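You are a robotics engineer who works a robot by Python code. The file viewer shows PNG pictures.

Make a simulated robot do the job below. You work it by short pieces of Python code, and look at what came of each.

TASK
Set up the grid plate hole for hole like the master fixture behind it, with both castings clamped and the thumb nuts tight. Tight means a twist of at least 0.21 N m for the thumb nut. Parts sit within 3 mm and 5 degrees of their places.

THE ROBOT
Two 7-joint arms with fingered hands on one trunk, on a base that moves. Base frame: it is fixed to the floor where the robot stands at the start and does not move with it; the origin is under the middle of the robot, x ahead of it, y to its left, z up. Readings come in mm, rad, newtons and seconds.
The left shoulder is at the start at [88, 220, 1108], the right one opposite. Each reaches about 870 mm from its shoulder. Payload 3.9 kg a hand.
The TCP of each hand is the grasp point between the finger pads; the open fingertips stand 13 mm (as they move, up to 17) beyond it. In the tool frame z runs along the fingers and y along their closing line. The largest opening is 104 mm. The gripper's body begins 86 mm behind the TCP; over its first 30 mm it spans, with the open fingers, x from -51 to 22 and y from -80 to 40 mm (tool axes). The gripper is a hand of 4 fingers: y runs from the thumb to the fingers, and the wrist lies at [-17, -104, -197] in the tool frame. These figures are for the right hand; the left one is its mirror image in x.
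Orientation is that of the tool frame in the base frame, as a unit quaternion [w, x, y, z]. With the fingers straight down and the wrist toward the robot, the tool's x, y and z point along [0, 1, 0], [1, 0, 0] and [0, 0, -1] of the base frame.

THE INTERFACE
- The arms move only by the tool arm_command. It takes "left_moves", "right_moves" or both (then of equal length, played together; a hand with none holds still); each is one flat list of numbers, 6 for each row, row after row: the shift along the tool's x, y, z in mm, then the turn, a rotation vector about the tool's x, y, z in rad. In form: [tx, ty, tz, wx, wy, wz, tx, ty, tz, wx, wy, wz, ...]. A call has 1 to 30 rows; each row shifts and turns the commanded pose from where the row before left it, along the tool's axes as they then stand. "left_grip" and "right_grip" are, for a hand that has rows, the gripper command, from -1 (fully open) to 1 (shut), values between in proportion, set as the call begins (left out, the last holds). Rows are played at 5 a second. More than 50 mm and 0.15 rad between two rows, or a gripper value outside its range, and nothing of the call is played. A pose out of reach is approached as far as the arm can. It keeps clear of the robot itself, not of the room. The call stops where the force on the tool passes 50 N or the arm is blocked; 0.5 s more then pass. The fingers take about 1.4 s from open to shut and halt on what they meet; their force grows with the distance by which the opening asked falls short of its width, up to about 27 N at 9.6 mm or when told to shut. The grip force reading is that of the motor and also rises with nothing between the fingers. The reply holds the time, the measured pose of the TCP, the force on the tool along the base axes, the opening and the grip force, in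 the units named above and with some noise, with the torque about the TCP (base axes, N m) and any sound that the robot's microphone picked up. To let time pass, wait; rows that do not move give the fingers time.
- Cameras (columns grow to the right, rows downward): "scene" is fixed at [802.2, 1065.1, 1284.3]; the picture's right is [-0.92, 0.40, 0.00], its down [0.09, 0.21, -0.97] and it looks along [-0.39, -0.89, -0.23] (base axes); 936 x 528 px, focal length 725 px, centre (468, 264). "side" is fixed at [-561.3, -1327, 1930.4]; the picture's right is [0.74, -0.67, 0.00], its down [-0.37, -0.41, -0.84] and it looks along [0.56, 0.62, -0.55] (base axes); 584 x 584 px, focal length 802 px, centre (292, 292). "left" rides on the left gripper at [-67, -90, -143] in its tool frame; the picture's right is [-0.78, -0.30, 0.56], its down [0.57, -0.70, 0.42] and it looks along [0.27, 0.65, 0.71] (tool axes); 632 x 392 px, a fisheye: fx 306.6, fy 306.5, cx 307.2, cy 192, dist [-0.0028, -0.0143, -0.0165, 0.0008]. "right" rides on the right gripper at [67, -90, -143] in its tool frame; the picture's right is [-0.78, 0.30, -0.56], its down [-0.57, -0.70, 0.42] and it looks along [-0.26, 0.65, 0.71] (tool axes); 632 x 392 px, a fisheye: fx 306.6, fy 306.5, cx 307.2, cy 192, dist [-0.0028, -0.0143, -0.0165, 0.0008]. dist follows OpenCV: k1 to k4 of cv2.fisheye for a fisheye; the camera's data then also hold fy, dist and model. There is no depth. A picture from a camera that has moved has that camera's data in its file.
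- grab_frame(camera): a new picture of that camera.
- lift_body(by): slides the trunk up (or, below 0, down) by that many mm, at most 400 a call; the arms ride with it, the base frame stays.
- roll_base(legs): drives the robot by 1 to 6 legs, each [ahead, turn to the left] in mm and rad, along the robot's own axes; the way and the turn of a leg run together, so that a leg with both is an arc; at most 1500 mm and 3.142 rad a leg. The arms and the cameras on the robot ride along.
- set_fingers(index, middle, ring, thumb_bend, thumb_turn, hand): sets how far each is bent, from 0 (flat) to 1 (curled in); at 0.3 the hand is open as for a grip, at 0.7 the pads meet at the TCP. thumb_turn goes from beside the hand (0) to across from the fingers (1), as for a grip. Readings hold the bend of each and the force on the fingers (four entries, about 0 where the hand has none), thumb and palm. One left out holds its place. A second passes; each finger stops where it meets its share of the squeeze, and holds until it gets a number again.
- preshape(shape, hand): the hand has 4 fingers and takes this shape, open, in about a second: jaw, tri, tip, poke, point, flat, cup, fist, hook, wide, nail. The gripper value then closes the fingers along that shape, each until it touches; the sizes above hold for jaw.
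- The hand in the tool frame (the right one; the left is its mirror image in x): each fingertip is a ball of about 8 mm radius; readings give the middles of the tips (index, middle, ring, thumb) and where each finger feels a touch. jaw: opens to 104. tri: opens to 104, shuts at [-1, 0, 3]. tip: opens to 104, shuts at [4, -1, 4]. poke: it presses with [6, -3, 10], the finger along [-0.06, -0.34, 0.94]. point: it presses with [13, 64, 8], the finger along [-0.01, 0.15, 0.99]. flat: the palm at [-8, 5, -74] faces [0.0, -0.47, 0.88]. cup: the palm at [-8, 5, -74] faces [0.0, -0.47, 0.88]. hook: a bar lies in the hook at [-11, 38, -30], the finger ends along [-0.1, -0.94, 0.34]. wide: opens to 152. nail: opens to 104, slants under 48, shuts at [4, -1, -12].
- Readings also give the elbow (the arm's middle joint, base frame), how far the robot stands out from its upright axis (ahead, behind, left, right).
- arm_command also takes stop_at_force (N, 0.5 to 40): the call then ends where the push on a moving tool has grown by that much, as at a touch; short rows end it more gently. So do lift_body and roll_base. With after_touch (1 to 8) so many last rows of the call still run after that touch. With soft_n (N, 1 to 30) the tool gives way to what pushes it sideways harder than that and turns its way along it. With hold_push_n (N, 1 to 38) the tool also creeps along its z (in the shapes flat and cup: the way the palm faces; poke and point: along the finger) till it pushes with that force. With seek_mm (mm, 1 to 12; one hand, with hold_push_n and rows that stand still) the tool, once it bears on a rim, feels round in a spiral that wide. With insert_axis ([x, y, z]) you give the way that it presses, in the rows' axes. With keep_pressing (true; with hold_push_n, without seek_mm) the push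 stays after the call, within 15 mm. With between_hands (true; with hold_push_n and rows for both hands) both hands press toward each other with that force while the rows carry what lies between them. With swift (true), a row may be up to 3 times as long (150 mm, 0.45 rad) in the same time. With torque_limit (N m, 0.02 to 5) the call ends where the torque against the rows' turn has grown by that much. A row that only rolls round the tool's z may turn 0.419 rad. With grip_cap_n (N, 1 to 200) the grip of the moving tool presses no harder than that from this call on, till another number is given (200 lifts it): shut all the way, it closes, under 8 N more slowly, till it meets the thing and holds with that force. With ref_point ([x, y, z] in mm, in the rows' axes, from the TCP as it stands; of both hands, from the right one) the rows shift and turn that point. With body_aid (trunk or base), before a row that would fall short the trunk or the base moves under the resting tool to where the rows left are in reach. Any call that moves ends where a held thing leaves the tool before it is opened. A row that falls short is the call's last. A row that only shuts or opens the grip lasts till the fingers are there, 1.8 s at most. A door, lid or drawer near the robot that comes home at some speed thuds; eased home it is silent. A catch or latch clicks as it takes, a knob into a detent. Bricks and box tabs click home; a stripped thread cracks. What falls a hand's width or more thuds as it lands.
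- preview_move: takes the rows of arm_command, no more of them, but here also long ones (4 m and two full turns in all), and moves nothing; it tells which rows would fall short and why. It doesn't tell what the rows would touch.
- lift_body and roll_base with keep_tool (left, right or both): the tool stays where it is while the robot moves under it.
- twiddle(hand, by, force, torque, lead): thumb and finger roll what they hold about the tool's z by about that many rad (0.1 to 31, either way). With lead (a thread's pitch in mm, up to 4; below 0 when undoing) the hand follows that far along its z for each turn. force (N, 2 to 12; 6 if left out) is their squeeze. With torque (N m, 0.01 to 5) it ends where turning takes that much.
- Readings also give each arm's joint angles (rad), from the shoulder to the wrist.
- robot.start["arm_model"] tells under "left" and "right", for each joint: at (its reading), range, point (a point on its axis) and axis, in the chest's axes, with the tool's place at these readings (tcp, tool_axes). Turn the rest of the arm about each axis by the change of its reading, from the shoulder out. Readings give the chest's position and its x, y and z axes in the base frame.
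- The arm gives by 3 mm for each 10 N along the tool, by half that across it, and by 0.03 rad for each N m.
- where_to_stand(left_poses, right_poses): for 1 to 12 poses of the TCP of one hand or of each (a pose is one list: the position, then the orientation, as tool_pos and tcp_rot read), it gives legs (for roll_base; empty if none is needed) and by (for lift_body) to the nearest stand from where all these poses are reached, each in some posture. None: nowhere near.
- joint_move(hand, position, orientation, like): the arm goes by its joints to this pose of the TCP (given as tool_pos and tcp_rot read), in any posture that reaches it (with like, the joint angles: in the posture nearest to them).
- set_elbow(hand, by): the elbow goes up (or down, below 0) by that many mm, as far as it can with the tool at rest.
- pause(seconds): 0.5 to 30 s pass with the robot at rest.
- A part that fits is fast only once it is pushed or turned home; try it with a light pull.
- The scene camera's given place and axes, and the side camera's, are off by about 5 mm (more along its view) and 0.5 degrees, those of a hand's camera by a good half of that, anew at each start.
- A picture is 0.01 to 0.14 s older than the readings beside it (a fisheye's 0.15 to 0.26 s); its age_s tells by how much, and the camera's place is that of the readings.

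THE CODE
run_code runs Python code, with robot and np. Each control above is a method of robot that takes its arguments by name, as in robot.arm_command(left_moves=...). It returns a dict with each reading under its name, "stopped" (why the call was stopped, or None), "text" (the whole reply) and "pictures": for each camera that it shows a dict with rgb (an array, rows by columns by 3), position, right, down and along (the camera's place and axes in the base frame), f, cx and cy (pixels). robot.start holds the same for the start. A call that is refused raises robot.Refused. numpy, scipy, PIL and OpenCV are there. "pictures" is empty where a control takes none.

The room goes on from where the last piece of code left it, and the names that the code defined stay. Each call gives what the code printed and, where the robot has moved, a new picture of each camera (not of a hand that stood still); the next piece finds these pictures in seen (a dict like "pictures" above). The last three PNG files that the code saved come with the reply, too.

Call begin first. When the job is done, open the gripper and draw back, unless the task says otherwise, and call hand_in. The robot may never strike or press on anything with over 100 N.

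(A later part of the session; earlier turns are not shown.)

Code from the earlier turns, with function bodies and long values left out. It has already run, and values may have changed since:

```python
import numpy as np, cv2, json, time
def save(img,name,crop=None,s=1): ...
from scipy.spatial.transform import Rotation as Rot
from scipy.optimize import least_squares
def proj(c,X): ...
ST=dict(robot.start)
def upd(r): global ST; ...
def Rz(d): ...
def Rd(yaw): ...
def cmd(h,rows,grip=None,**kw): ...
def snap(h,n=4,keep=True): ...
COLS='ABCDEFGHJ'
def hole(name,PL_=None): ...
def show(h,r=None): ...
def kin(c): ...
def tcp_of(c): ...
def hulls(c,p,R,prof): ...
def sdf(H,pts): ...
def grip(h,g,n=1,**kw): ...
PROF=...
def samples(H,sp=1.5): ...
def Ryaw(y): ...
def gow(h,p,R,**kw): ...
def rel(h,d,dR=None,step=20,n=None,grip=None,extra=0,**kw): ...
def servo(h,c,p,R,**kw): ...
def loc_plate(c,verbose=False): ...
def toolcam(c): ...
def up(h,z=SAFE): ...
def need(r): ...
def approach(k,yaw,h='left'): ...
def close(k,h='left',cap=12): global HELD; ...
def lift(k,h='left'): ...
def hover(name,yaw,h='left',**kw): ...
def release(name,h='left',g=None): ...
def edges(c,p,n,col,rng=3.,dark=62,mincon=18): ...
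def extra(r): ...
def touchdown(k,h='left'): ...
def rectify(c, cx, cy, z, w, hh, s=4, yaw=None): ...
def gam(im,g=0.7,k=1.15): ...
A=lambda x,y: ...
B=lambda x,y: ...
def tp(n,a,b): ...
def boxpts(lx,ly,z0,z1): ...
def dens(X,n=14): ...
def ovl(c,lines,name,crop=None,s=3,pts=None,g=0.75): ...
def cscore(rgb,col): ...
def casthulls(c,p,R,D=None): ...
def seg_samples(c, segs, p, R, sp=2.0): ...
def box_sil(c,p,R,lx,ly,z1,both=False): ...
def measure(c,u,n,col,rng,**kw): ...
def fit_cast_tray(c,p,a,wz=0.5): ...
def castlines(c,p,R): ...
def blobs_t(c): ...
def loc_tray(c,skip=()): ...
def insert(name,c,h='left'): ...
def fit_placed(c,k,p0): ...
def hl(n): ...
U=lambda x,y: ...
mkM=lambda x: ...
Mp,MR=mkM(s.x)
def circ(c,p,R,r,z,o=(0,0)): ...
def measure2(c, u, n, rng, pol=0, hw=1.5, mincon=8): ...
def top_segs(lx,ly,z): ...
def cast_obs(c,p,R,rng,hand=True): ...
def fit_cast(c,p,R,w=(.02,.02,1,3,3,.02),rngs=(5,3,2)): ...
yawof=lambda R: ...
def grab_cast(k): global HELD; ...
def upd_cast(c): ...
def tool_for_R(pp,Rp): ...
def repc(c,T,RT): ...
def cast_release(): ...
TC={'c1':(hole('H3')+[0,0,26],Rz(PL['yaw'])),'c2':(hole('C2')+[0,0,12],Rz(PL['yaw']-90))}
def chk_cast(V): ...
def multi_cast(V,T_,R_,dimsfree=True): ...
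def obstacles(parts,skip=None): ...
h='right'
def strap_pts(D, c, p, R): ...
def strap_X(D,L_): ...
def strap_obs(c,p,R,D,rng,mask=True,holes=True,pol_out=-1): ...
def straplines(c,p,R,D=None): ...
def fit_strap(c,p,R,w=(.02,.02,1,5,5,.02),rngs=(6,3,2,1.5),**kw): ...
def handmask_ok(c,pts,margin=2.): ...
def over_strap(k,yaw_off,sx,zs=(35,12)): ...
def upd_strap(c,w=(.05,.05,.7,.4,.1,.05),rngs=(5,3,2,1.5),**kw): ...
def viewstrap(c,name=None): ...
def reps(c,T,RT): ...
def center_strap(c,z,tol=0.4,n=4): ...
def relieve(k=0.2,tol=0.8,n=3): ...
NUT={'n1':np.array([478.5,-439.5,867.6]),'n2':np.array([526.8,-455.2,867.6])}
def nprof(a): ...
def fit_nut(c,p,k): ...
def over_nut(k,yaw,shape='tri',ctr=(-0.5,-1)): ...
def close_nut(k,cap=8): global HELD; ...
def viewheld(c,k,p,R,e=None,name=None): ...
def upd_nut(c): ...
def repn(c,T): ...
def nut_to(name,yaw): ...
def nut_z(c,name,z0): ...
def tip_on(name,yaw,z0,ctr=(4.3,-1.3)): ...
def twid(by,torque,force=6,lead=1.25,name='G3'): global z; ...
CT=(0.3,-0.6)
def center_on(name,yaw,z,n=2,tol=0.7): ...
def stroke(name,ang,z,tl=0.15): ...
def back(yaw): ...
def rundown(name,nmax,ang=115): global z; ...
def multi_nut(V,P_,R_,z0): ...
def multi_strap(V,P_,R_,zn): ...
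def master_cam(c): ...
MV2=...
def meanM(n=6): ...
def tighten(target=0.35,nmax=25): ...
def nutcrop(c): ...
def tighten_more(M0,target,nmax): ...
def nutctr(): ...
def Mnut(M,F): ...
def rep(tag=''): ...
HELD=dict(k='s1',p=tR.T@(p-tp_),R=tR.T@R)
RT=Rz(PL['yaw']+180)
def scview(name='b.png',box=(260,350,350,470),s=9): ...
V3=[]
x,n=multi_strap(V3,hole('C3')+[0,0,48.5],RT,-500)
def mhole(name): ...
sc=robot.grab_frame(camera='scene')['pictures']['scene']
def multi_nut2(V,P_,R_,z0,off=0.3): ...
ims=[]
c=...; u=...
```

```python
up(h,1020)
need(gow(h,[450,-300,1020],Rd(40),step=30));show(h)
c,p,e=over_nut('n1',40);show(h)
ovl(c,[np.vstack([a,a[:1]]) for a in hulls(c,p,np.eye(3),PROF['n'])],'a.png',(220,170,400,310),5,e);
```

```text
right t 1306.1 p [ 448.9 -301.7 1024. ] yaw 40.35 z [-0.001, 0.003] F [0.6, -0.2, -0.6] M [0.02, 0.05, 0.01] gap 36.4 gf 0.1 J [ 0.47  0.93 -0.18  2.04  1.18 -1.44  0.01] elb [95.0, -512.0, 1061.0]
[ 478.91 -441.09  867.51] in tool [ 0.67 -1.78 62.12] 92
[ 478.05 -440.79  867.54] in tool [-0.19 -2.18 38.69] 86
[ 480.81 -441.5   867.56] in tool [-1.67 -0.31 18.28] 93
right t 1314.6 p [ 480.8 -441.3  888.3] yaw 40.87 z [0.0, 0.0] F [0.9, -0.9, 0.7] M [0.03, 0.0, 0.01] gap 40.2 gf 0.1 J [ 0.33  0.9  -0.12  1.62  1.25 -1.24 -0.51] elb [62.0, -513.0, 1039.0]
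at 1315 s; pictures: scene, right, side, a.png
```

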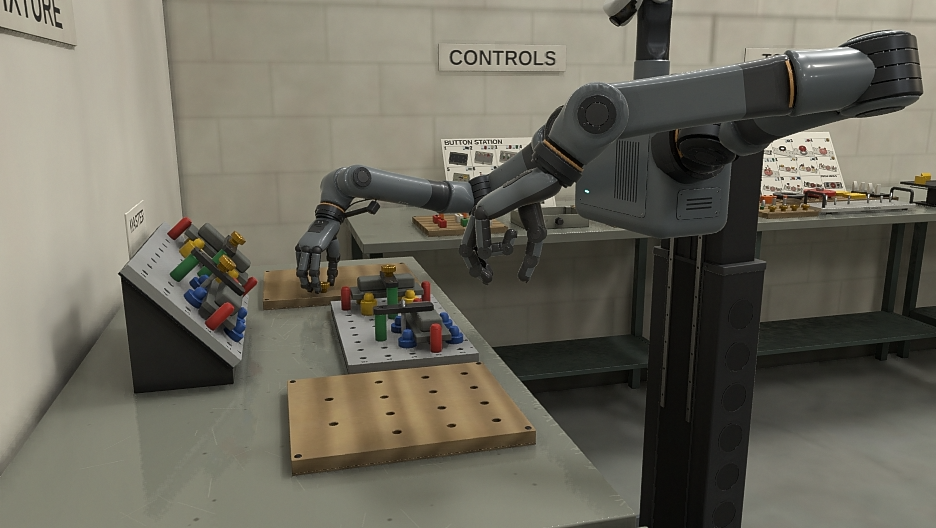

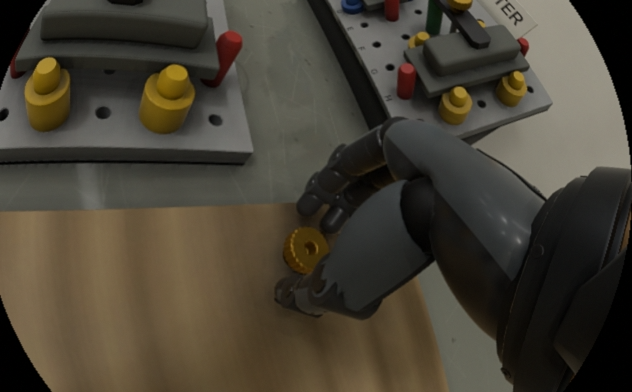

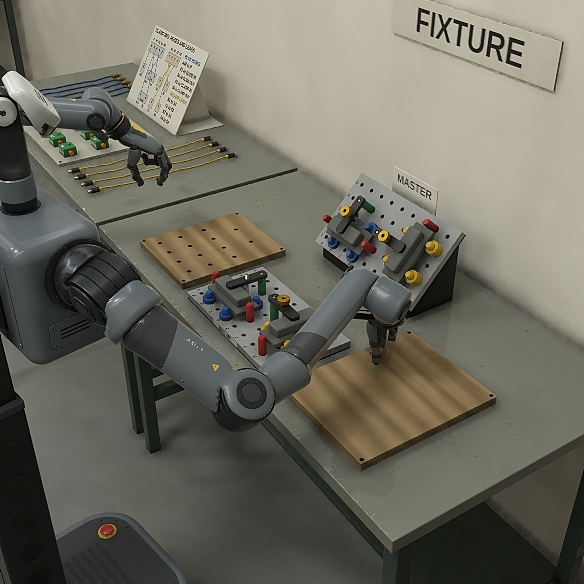

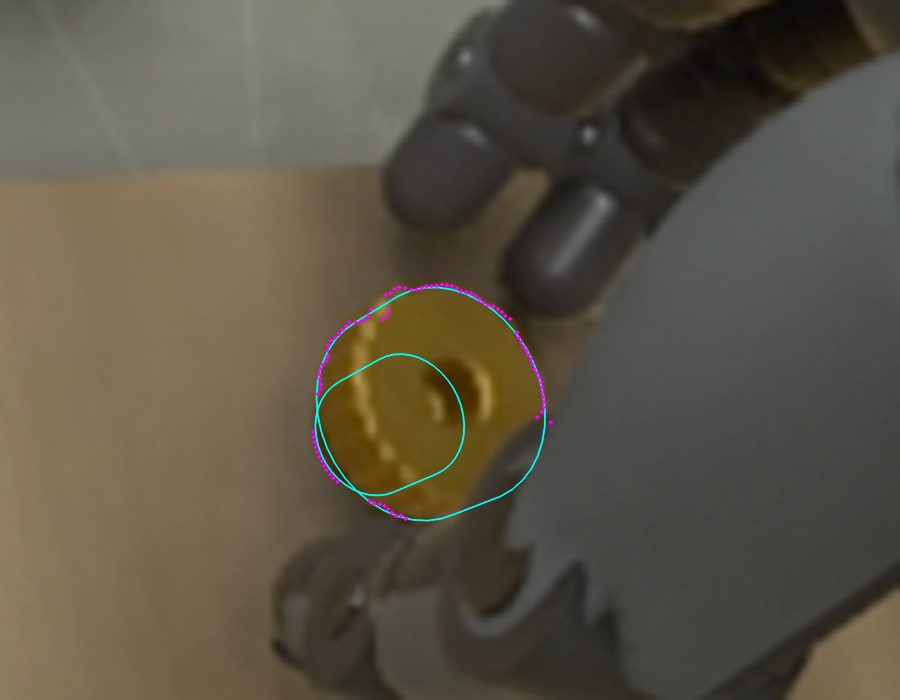

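```python
c=kin(snap(h));p,e=fit_nut(c,np.r_[NUT['n1'][:2],867.6],'n1');tp_,tR=tcp_of(c);v=tR.T@(p-tp_);print('in tool',v)
if np.hypot(v[0]+0.5,v[1]+1)>1.0:
    need(servo(h,c,p-Rd(40)@[-0.5,-1,0]+[0,0,17.5],Rd(40),step=4,stop_at_force=3));c=kin(snap(h));p,e=fit_nut(c,np.r_[NUT['n1'][:2],867.6],'n1');tp_,tR=tcp_of(c);print('in tool',tR.T@(p-tp_))
NUT['n1']=p
close_nut('n1')
rel(h,[0,0,24],step=8);c=kin(snap(h));print(upd_nut(c),ST['right_mean force'],ST['right_finger forces']);show(h)
cc=toolcam(c);ovl(cc,[np.vstack([a,a[:1]]) for a in hulls(cc,HELD['p'],HELD['R'],PROF['n'])],'a.png',(220,170,400,310),5,HELD['e']);
```

```text
in tool [-0.21 -0.53 17.99]
[[6.3, 14.2, 3.9], [-7.4, 11.3, 2.6], None, [-0.2, -12.3, 3.4]]
closed [-0.27  0.89 16.23] [-0.32  0.74 17.11] [-0.05, 0.27, -0.16] [3.9, 2.1, 0.1, 0.1, 6.1, 0.1] [[7.8, 19.3, 4.1], [-10.9, 17.1, 2.8], [-30.2, -5.7, -61.7], [-0.1, -19.3, 3.3]]
[ 0.09 -0.36  0.04] [0.28, -0.38, -0.69] [4.0, 2.1, 0.0, 0.1, 6.1, 0.0]
right t 1318.9 p [ 481.7 -441.4  911.3] yaw 40.82 z [-0.001, -0.002] F [-0.1, -0.4, -0.7] M [-0.02, 0.0, 0.01] gap 20.6 gf 5.7 J [ 0.35  0.92 -0.1   1.64  1.27 -1.28 -0.49] elb [69.0, -517.0, 1047.0]
at 1319 s; pictures: scene, right, side, a.png
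```

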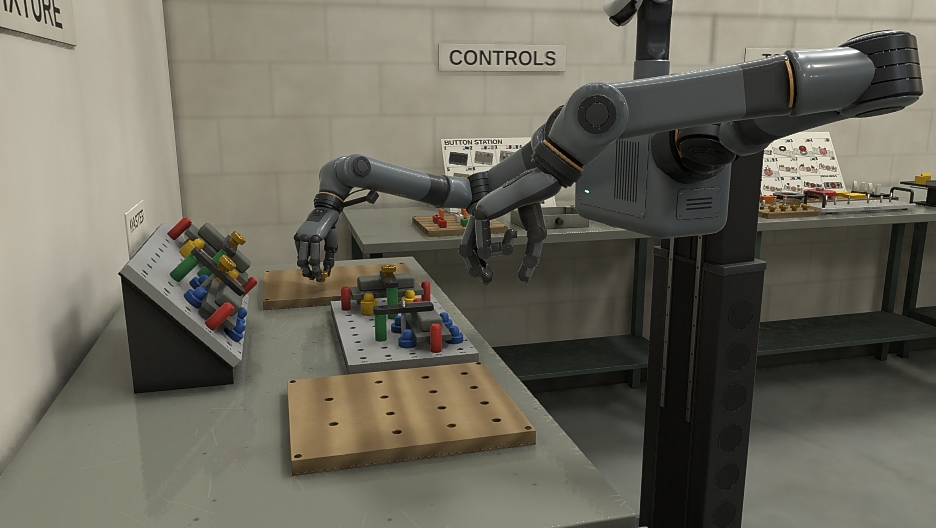

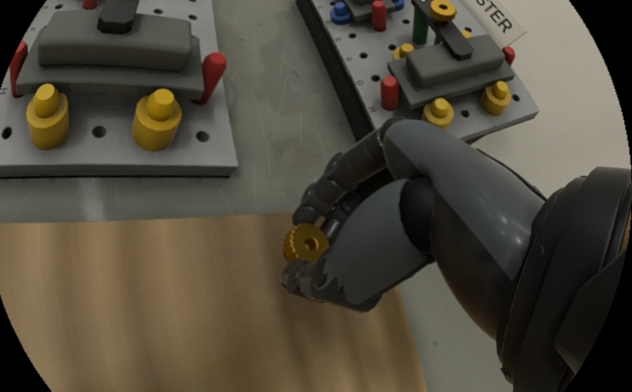

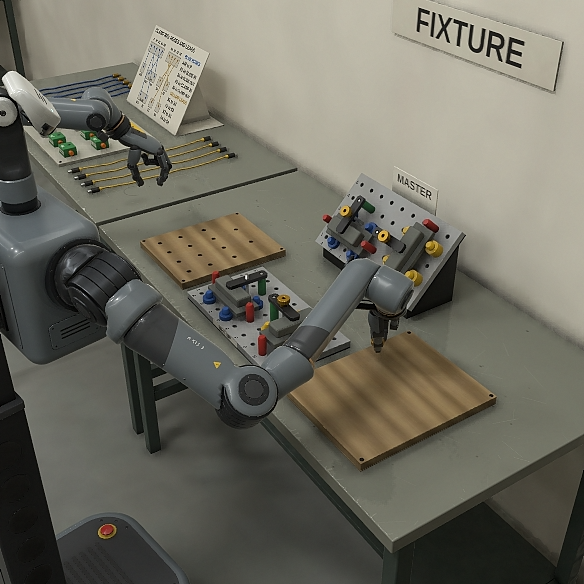

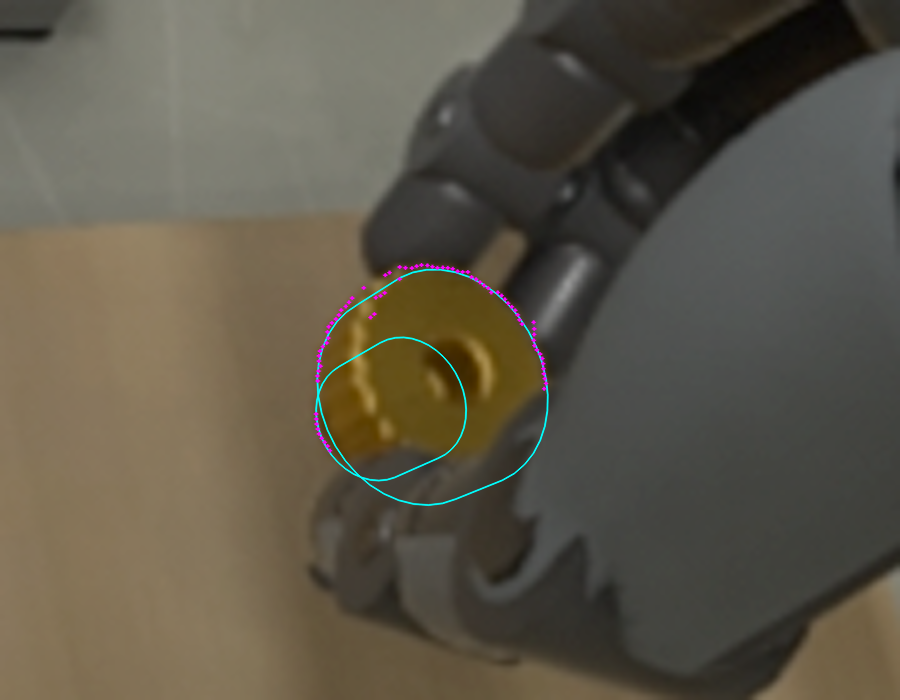

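```python
c,T,d=nut_to('C3',75);show(h);print(nutctr())
cc=toolcam(c);ovl(cc,[np.vstack([a,a[:1]]) for a in hulls(cc,HELD['p'],HELD['R'],PROF['n'])],'a.png',(220,170,400,310),5,HELD['e']);scview()
```

```text
[ 0.17 -0.69  0.06]
  holes 8 rms 0.15 base [-3.46  0.18 50.01] tilt [-0.16 -0.19] F [0.29, -0.05, -0.39] M [0.0, -0.01, 0.0]
[ 0.64 -1.29  0.04]
  holes 7 rms 0.08 base [0.28 0.46 9.78] tilt [-0.14 -0.07] F [0.01, -0.05, -1.01] M [0.0, 0.02, 0.0]
  holes 7 rms 0.07 base [ 0.64 -0.43  4.68] tilt [-0.1  -0.16] F [-0.23, -0.33, -0.62] M [-0.01, -0.04, 0.0]
  holes 7 rms 0.09 base [0.03 0.18 4.26] tilt [-0.17 -0.11] F [0.19, 0.0, -1.18] M [-0.04, 0.01, 0.0]
right t 1329.6 p [419.3 -84.1 961.4] yaw 66.46 z [0.002, 0.002] F [-0.3, 0.5, -0.2] M [-0.04, 0.01, 0.0] gap 18.6 gf 5.9 J [ 0.69  0.61 -0.63  1.97  1.07 -1.35 -0.09] elb [163.0, -421.0, 1033.0]
(array([ 0.07, -0.28]), np.float64(20.019957721144333))
at 1330 s; pictures: scene, right, side, a.png, b.png
```

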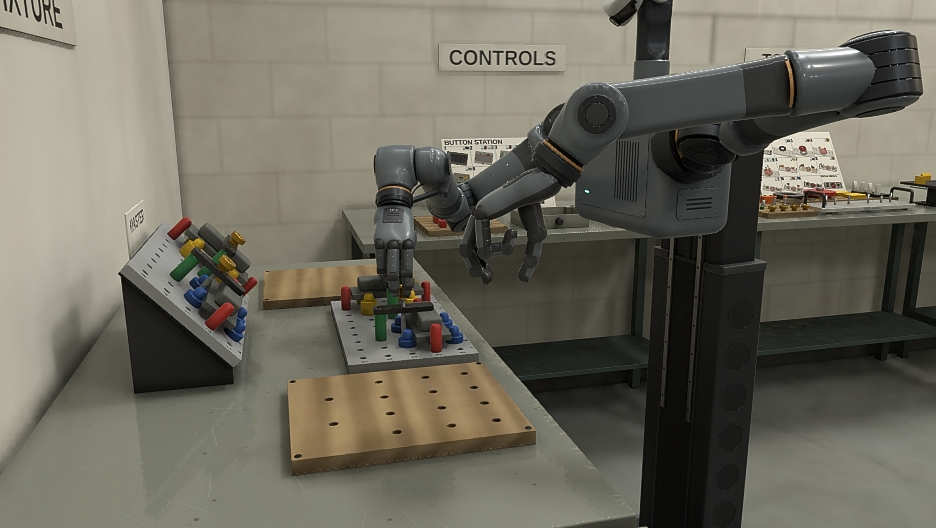

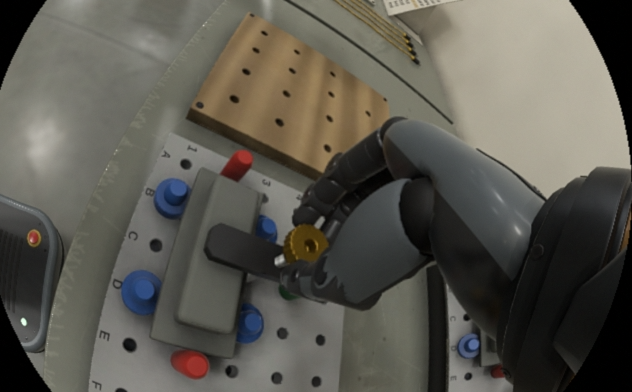

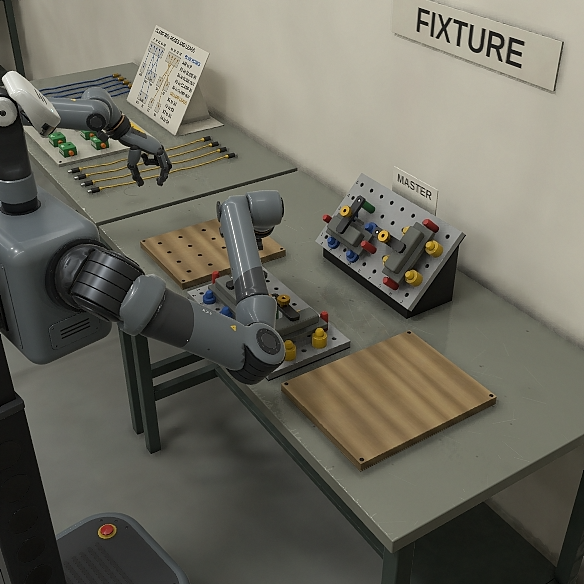

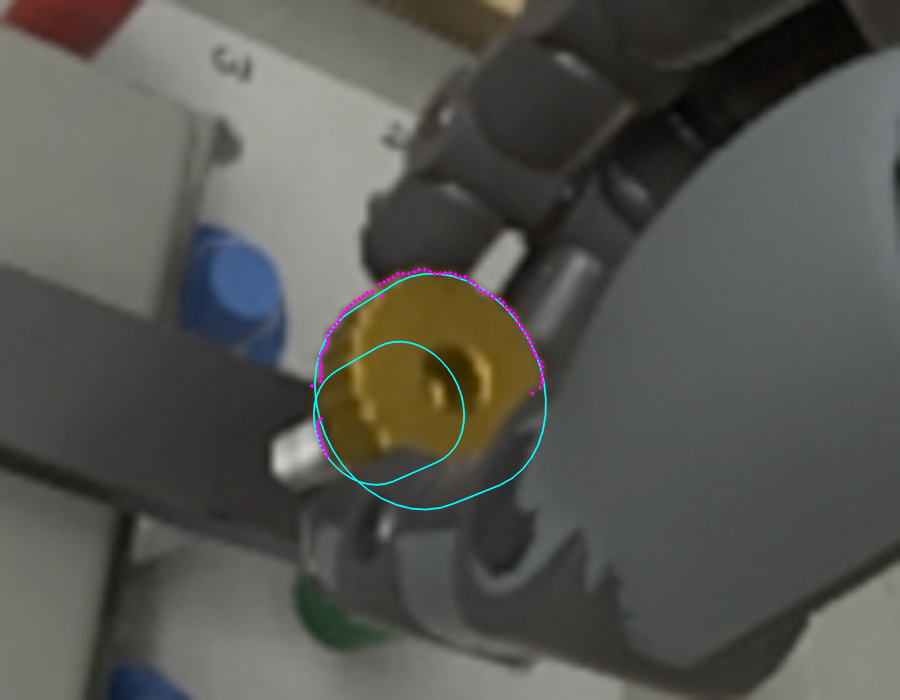

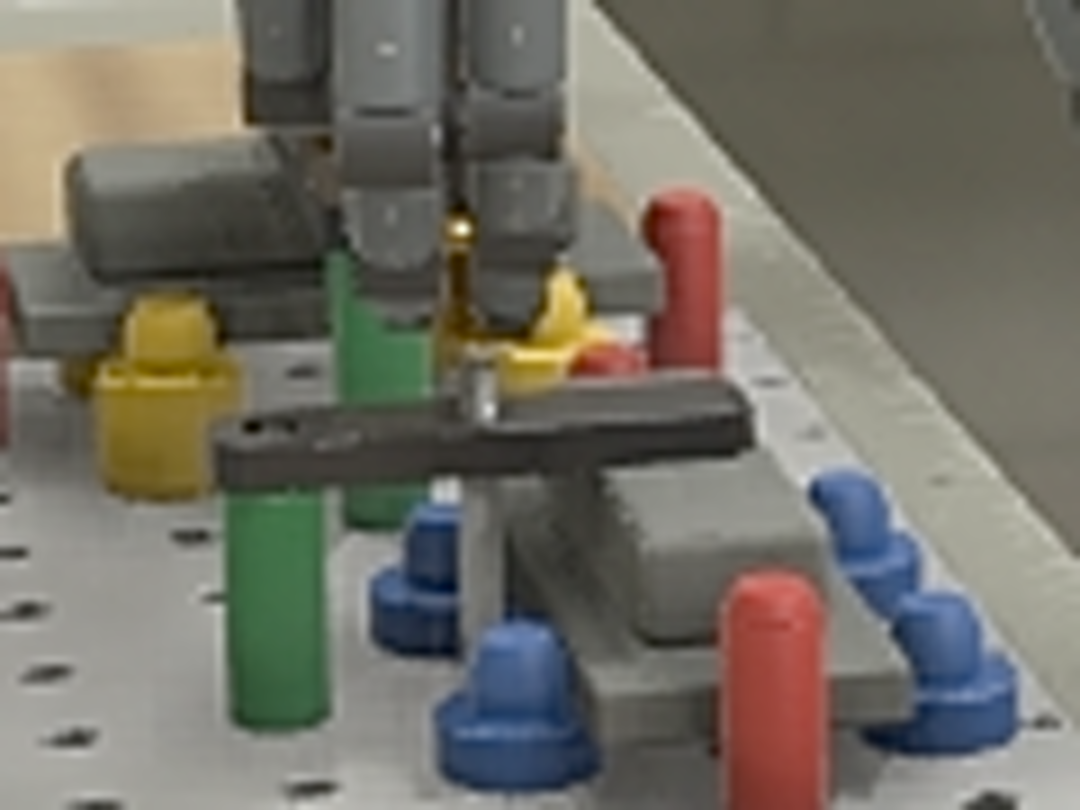

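```python
for i in range(4):
    r=rel(h,[0,0,-4],step=1,stop_at_force=2.5);c=loc_plate(snap(h,3));upd_nut(c);d=repn(c,T)
    if r['stopped']:
        relieve(0.2,0.9,2);c=loc_plate(snap(h,3));upd_nut(c);d=repn(c,T)
        if ST['right_mean force'][2]>0.5:break
    if d[2]<-6:break
cc=toolcam(c);ovl(cc,[np.vstack([a,a[:1]]) for a in hulls(cc,HELD['p'],HELD['R'],PROF['n'])],'a.png',(220,170,400,310),5,HELD['e']);scview()
```

```text
holes 7 rms 0.11 base [ 0.09 -0.26  0.34] tilt [-0.33 -0.27] F [0.15, 0.01, -0.55] M [-0.02, 0.0, -0.01]
  holes 7 rms 0.11 base [-0.08 -0.48 -4.31] tilt [-0.39 -0.3 ] F [-0.71, -0.54, -0.83] M [-0.01, 0.04, 0.01]
STOPPED: stopped in row 4 (right hand): the force on the tool changed by as much as was asked; the commanded pose now lies on the row's line, as far along as the tool got
  holes 7 rms 0.13 base [-0.02 -0.63 -6.5 ] tilt [-0.37 -0.32] F [-1.0, -1.58, 0.08] M [-0.03, 0.0, 0.01]
   F [-1.08 -2.18  0.64]
   F [-0.93 -1.17  0.27]
  holes 7 rms 0.11 base [ 0.17 -0.4  -6.73] tilt [-0.42 -0.38] F [-0.86, -0.81, -0.62] M [0.01, 0.01, -0.03]
at 1338 s; pictures: scene, right, side, a.png, b.png
```

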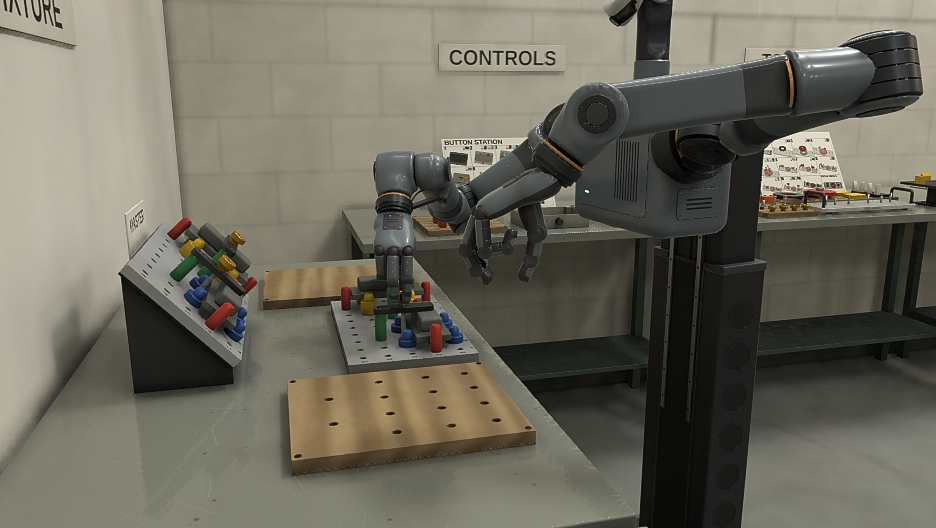

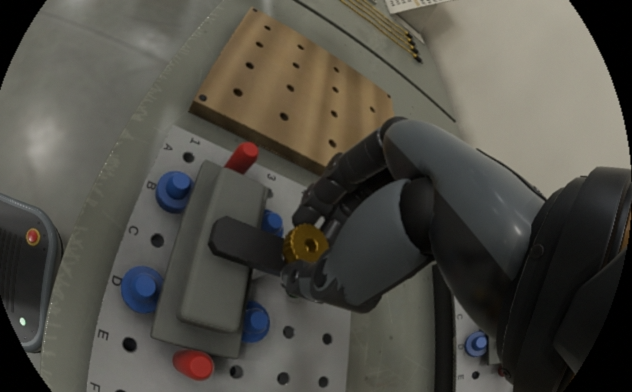

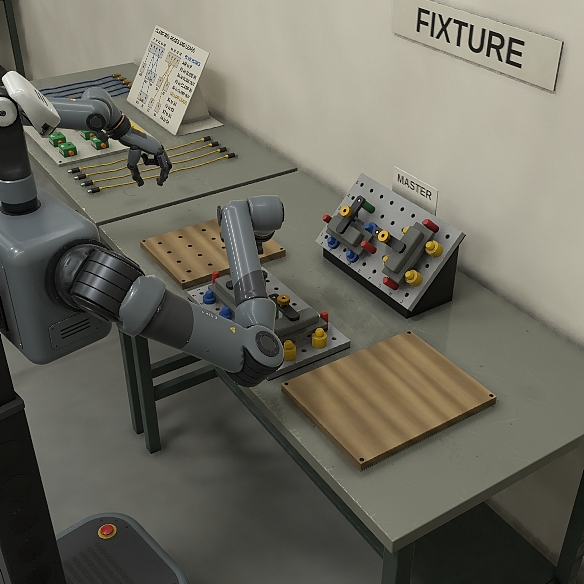

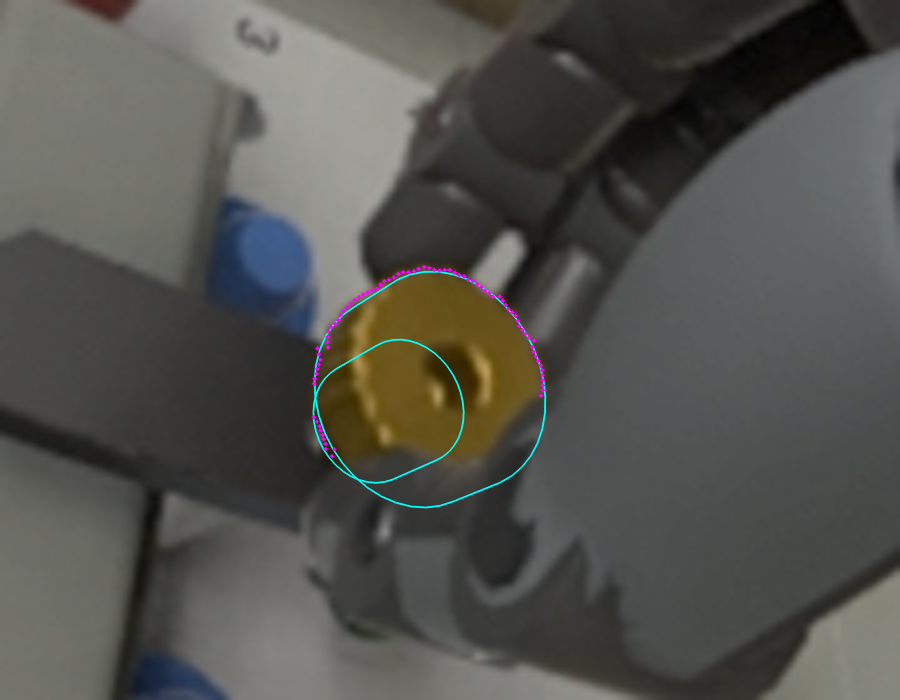

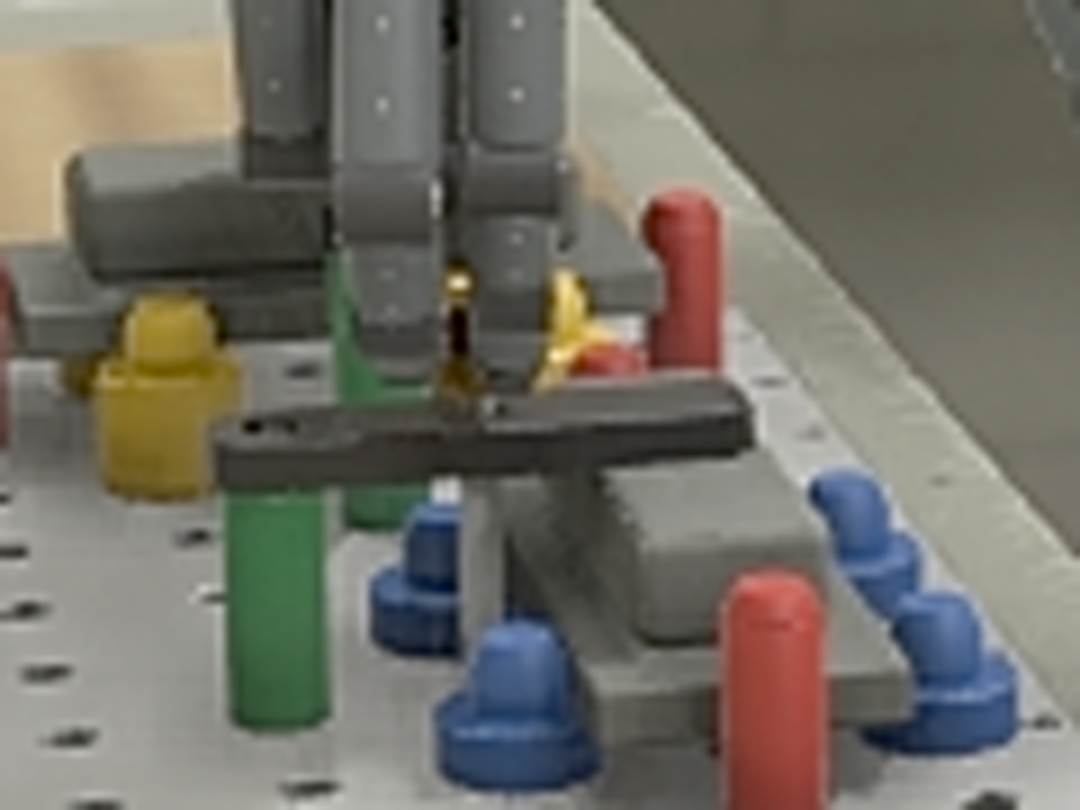

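```python
r=cmd(h,[[0]*6]*5,hold_push_n=3);c=loc_plate(snap(h,3));upd_nut(c);d=repn(c,T)
print(robot.preview_move(right_moves=[0,0,0,0,0,0.15]*9)['text'])
n=8;r=cmd(h,[[0,0,0,0,0,np.radians(65)/n]]*n,hold_push_n=2.5,ref_point=[CT[0],CT[1],0.],torque_limit=0.12,soft_n=2);print(extra(r));show(h)
c=loc_plate(snap(h,3));upd_nut(c);d=repn(c,T);print(nut_z(c,'C3',63.3))
cc=toolcam(c);ovl(cc,[np.vstack([a,a[:1]]) for a in hulls(cc,HELD['p'],HELD['R'],PROF['n'])],'a.png',(220,170,400,310),5,HELD['e']);scview()
```

```text
holes 7 rms 0.11 base [ 0.59 -0.09 -7.29] tilt [-0.47 -0.41] F [-0.37, -0.7, 2.61] M [0.03, -0.02, 0.0]
every row is in reach
right fingertips at the last pose, as now bent (base frame): [[439.0, -80.0, 944.0], [434.0, -99.0, 945.0], [410.0, -113.0, 1012.0], [401.0, -81.0, 945.0]]
[]
right t 1341.4 p [419.2 -84.4 950. ] yaw 0.81 z [-0.004, 0.001] F [-2.0, 0.1, 1.5] M [0.0, 0.03, 0.02] gap 19.3 gf 8.4 J [ 0.62  0.4  -0.81  2.01  0.2  -1.72  1.04] elb [151.0, -368.0, 990.0]
  holes 7 rms 0.15 base [ 0.11 -0.11 -6.85] tilt [0.22 0.03] F [-1.5, 0.54, 1.68] M [0.0, 0.02, 0.03]
(63.43, 26)
at 1342 s; pictures: scene, right, side, a.png, b.png
```

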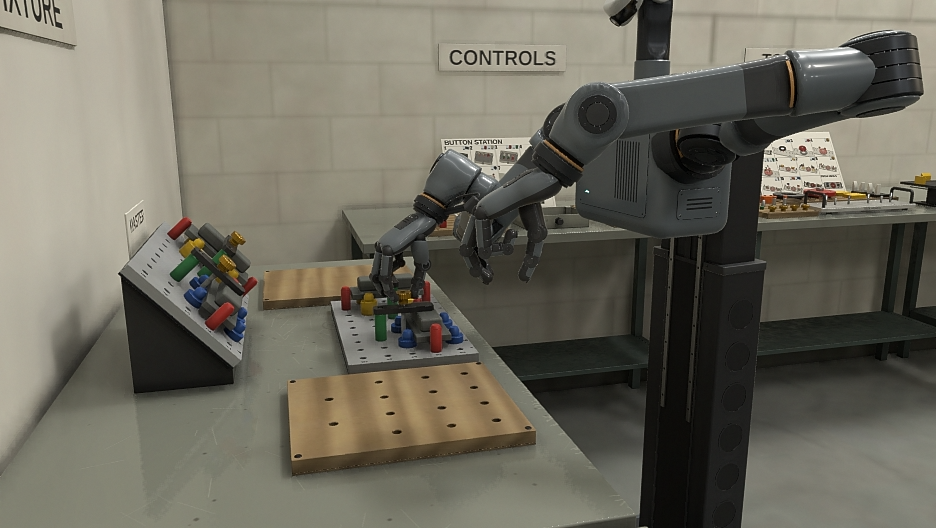

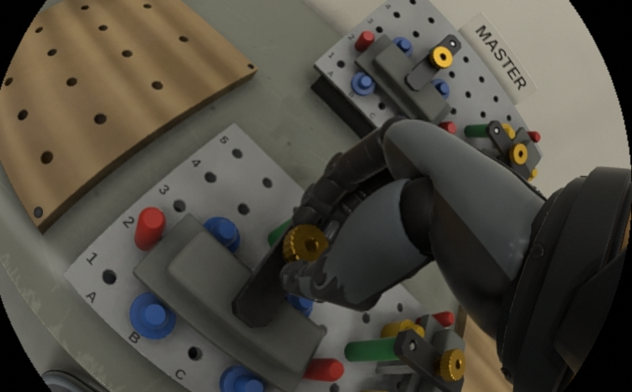

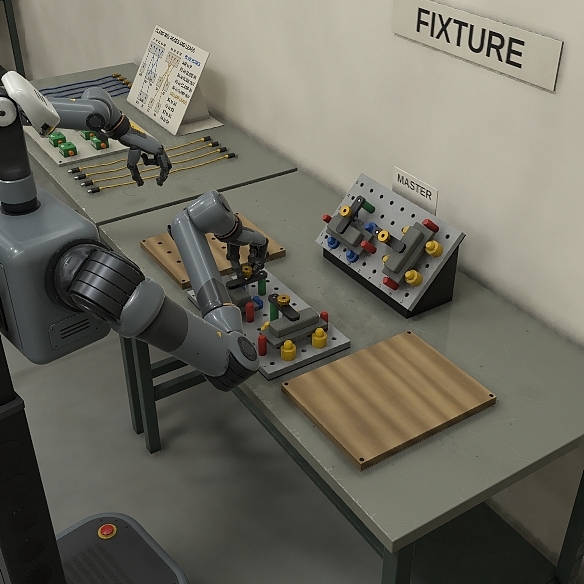

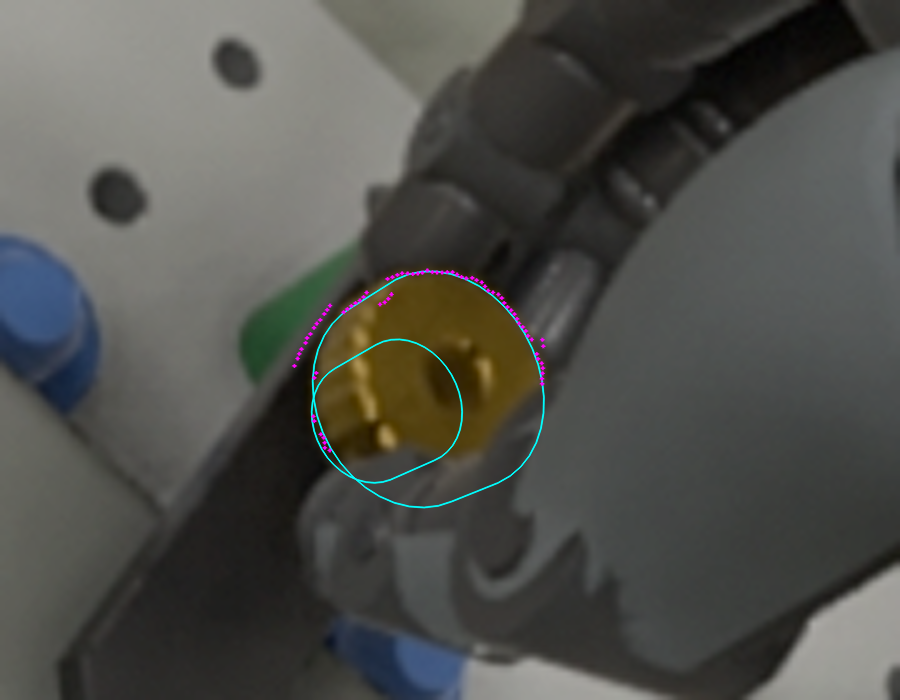

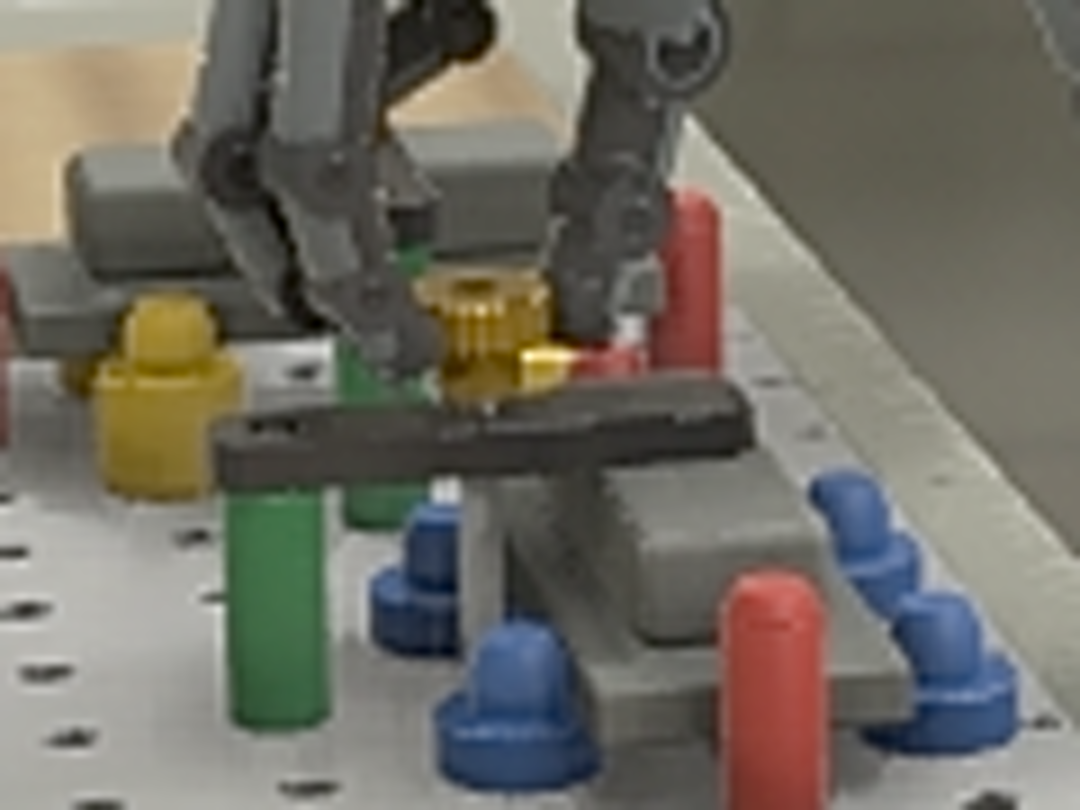

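```python
z=63.1;Y0=105
print(robot.preview_move(right_moves=[0,0,0,0,0,-0.15]*12)['text'])
back(60);show(h)
r=upd(robot.set_elbow(hand=h,by=70));print(extra(r));show(h)
back(Y0);show(h)
c,zz,e=center_on('C3',Y0,z);print(zz,e)
done=rundown('C3',3,ang=100);print(done,z);show(h)
```

```text
every row is in reach
right fingertips at the last pose, as now bent (base frame): [[408.0, -70.0, 944.0], [427.0, -67.0, 945.0], [450.0, -82.0, 1012.0], [425.0, -104.0, 945.0]]
right t 1344.6 p [420.  -84.7 948.1] yaw 51.57 z [0.004, -0.001] F [0.6, -0.1, 0.4] M [0.03, -0.05, 0.01] gap 39.4 gf 0.0 J [ 0.63  0.59 -0.68  2.02  0.82 -1.35  0.19] elb [150.0, -424.0, 1018.0]
[]
right t 1345.6 p [421.4 -85.2 948.4] yaw 51.21 z [0.001, -0.003] F [-0.2, 0.1, -0.5] M [0.02, -0.03, 0.02] gap 39.4 gf 0.1 J [ 0.81  0.82 -0.89  2.05  0.95 -1.14  0.35] elb [170.0, -460.0, 1079.0]
right t 1347.2 p [421.5 -84.3 948.9] yaw 96.54 z [-0.002, -0.006] F [0.6, 0.1, -0.1] M [-0.03, 0.02, -0.03] gap 39.4 gf 0.0 J [ 0.96  0.75 -0.84  1.76  1.61 -1.27 -0.67] elb [201.0, -435.0, 1106.0]
63.27 [-0.26  0.48 -0.31]
  turned to yaw 4.6 M [-0.04, -0.03, 0.02] F [3.4, 0.0, 1.8] []
0 nut bottom 62.94 62.82 [ 0.36 -0.4   0.23]
  turned to yaw 4.8 M [0.01, -0.02, 0.05] F [-0.6, 1.1, 1.9] []
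1 nut bottom 62.54 62.48 [0.55 0.   0.2 ]
  turned to yaw 4.9 M [0.0, 0.0, 0.05] F [0.3, -0.9, 2.8] []
2 nut bottom 62.47 62.28 [ 0.46 -0.28 -0.56]
False 62.275000000000006
right t 1379.0 p [420.6 -83.6 948.2] yaw 96.30 z [0.002, 0.0] F [-0.1, -0.4, 0.3] M [-0.01, 0.03, -0.07] gap 38.4 gf 0.0 J [ 0.98  0.77 -0.87  1.76  1.63 -1.24 -0.67] elb [202.0, -438.0, 1110.0]
at 1379 s; pictures: scene, right, side
```

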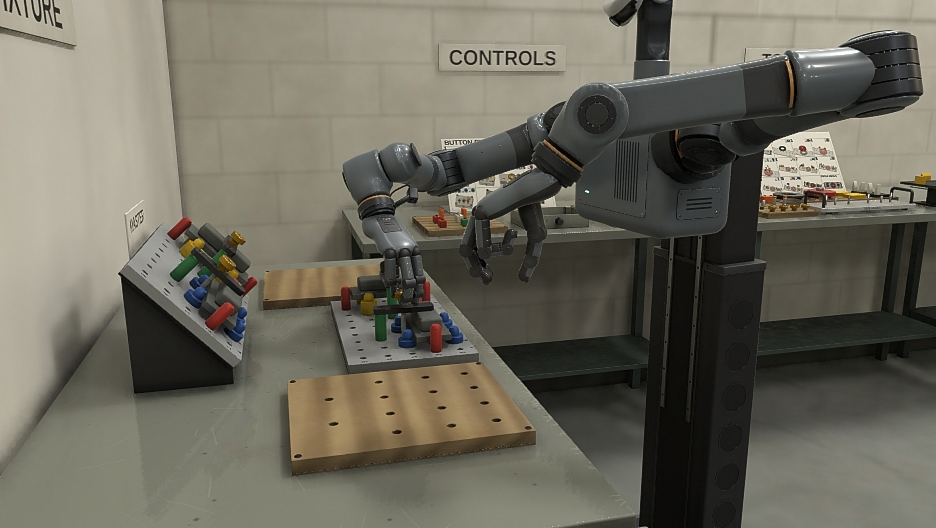

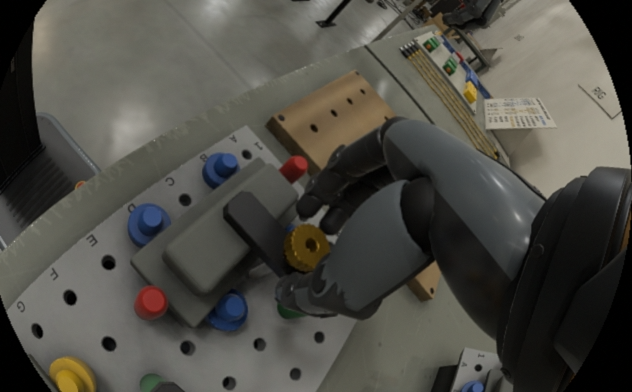

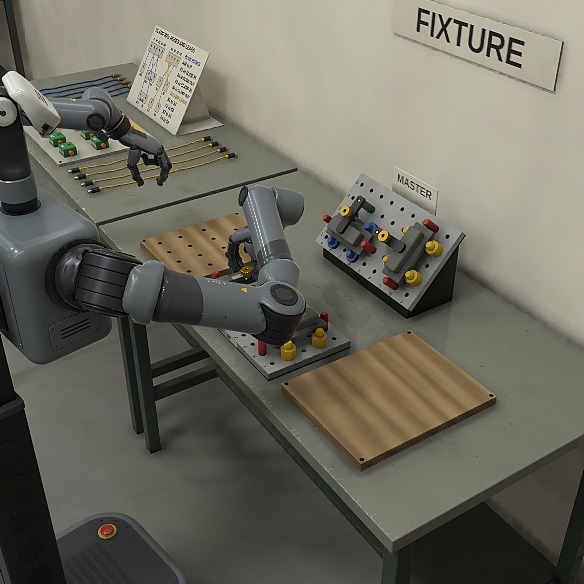

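```python
done=rundown('C3',6,ang=100);print(done,z);show(h);scview()
```

```text
turned to yaw 4.9 M [0.05, -0.01, 0.02] F [-0.7, -1.2, 0.2] []
0 nut bottom 61.9 61.89 [-0.33  1.3  -0.08]
  turned to yaw 4.9 M [-0.05, -0.02, 0.03] F [3.1, -1.3, 0.9] []
1 nut bottom 61.85 61.67 [ 0.41 -0.18 -0.48]
  turned to yaw 4.8 M [0.02, -0.03, 0.03] F [0.1, -0.1, 2.8] []
2 nut bottom 61.34 61.3 [ 0.12  0.26 -0.63]
  turned to yaw 5.1 M [0.0, -0.02, 0.02] F [1.0, -0.6, 0.8] []
3 nut bottom 61.04 60.97 [ 0.66 -0.    0.06]
  turned to yaw 5.0 M [0.03, 0.05, 0.03] F [-1.3, -2.8, 1.9] []
4 nut bottom 60.41 60.49 [-0.46 -0.11 -0.04]
  turned to yaw 5.0 M [0.01, 0.01, 0.01] F [1.7, 0.3, 0.2] []
5 nut bottom 60.36 60.23 [ 0.37 -0.45  0.38]
False 60.225546875000006
right t 1437.6 p [420.5 -84.3 946.8] yaw 96.19 z [0.004, 0.004] F [-0.7, 0.8, -0.3] M [0.0, 0.01, 0.0] gap 39.4 gf 0.0 J [ 1.01  0.79 -0.92  1.76  1.67 -1.2  -0.68] elb [203.0, -443.0, 1124.0]
at 1438 s; pictures: scene, side, b.png
```

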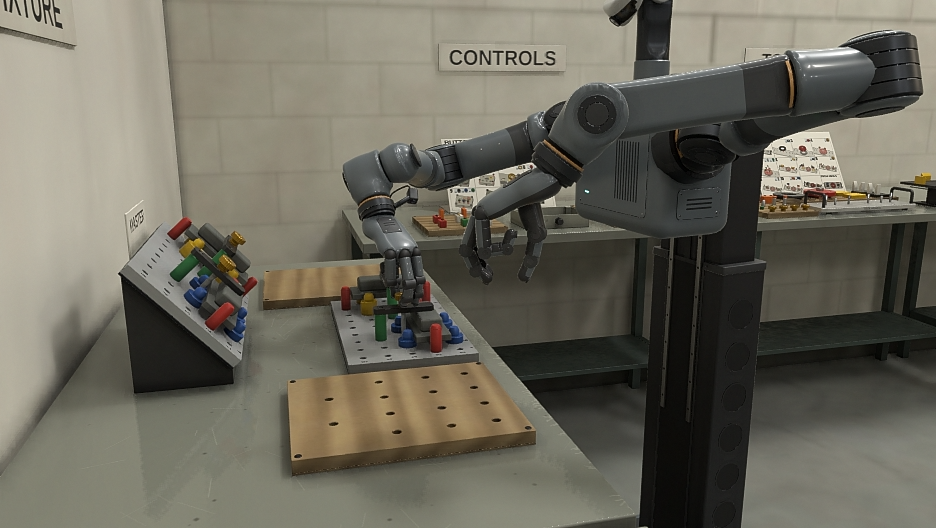

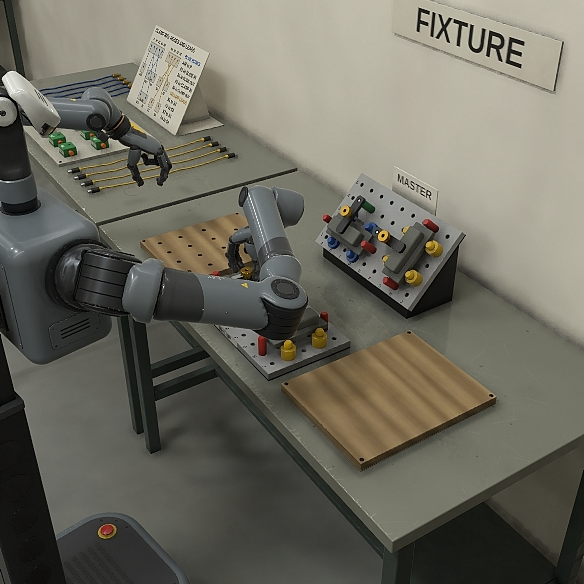

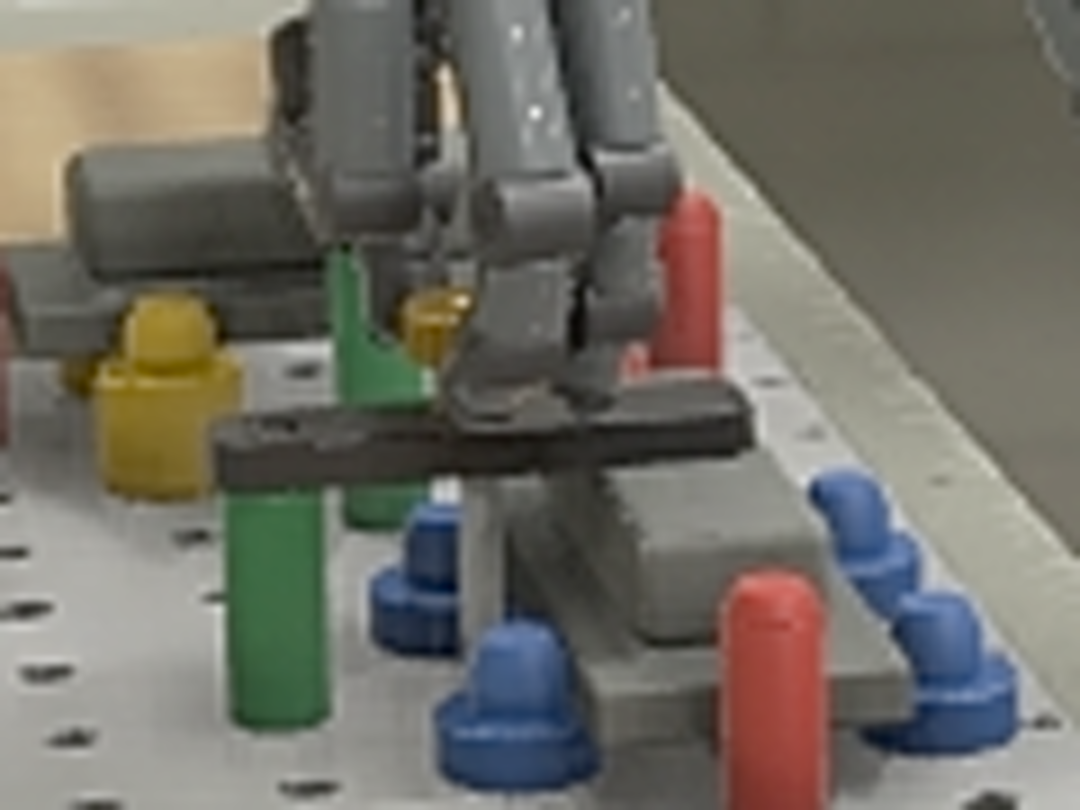

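```python
done=rundown('C3',8,ang=100);print(done,z);show(h);scview()
```

```text
turned to yaw 4.8 M [-0.01, 0.0, 0.01] F [-0.7, -1.2, 1.9] []
0 nut bottom 60.14 59.98 [-0.27 -0.04 -0.97]
  turned to yaw 4.9 M [0.02, -0.01, 0.01] F [0.4, -0.3, 1.5] []
1 nut bottom 59.54 59.56 [-0.08 -0.99  0.9 ]
  turned to yaw 5.1 M [0.0, 0.03, 0.05] F [1.3, 3.1, 0.0] []
2 nut bottom 59.34 59.25 [ 0.38  0.08 -0.19]
  turned to yaw 4.6 M [0.02, -0.02, 0.02] F [-1.1, 0.0, 1.6] []
3 nut bottom 59.04 58.95 [ 0.15  0.53 -0.3 ]
  turned to yaw 5.0 M [-0.01, -0.04, 0.04] F [1.0, -1.0, 2.3] []
4 nut bottom 58.76 58.65 [ 0.2  -0.18 -0.1 ]
STOPPED: stopped in row 11 (right hand): the torque grew by the amount asked; the commanded pose is now the measured one
  turned to yaw 21.1 M [0.0, -0.02, 0.13] F [-0.1, 0.0, 0.4] ['stopped in row 11 (right hand): the torque grew by the amount asked; the commanded pose is now the measured one']
True 58.65267333984375
right t 1493.8 p [421.1 -83.9 942.9] yaw 12.34 z [0.003, 0.003] F [-0.1, 0.0, 0.4] M [0.0, -0.02, 0.13] gap 20.3 gf 9.1 J [ 0.87  0.74 -1.06  2.09  0.53 -1.43  1.18] elb [184.0, -440.0, 1076.0]
at 1494 s; pictures: scene, right, side, b.png
```

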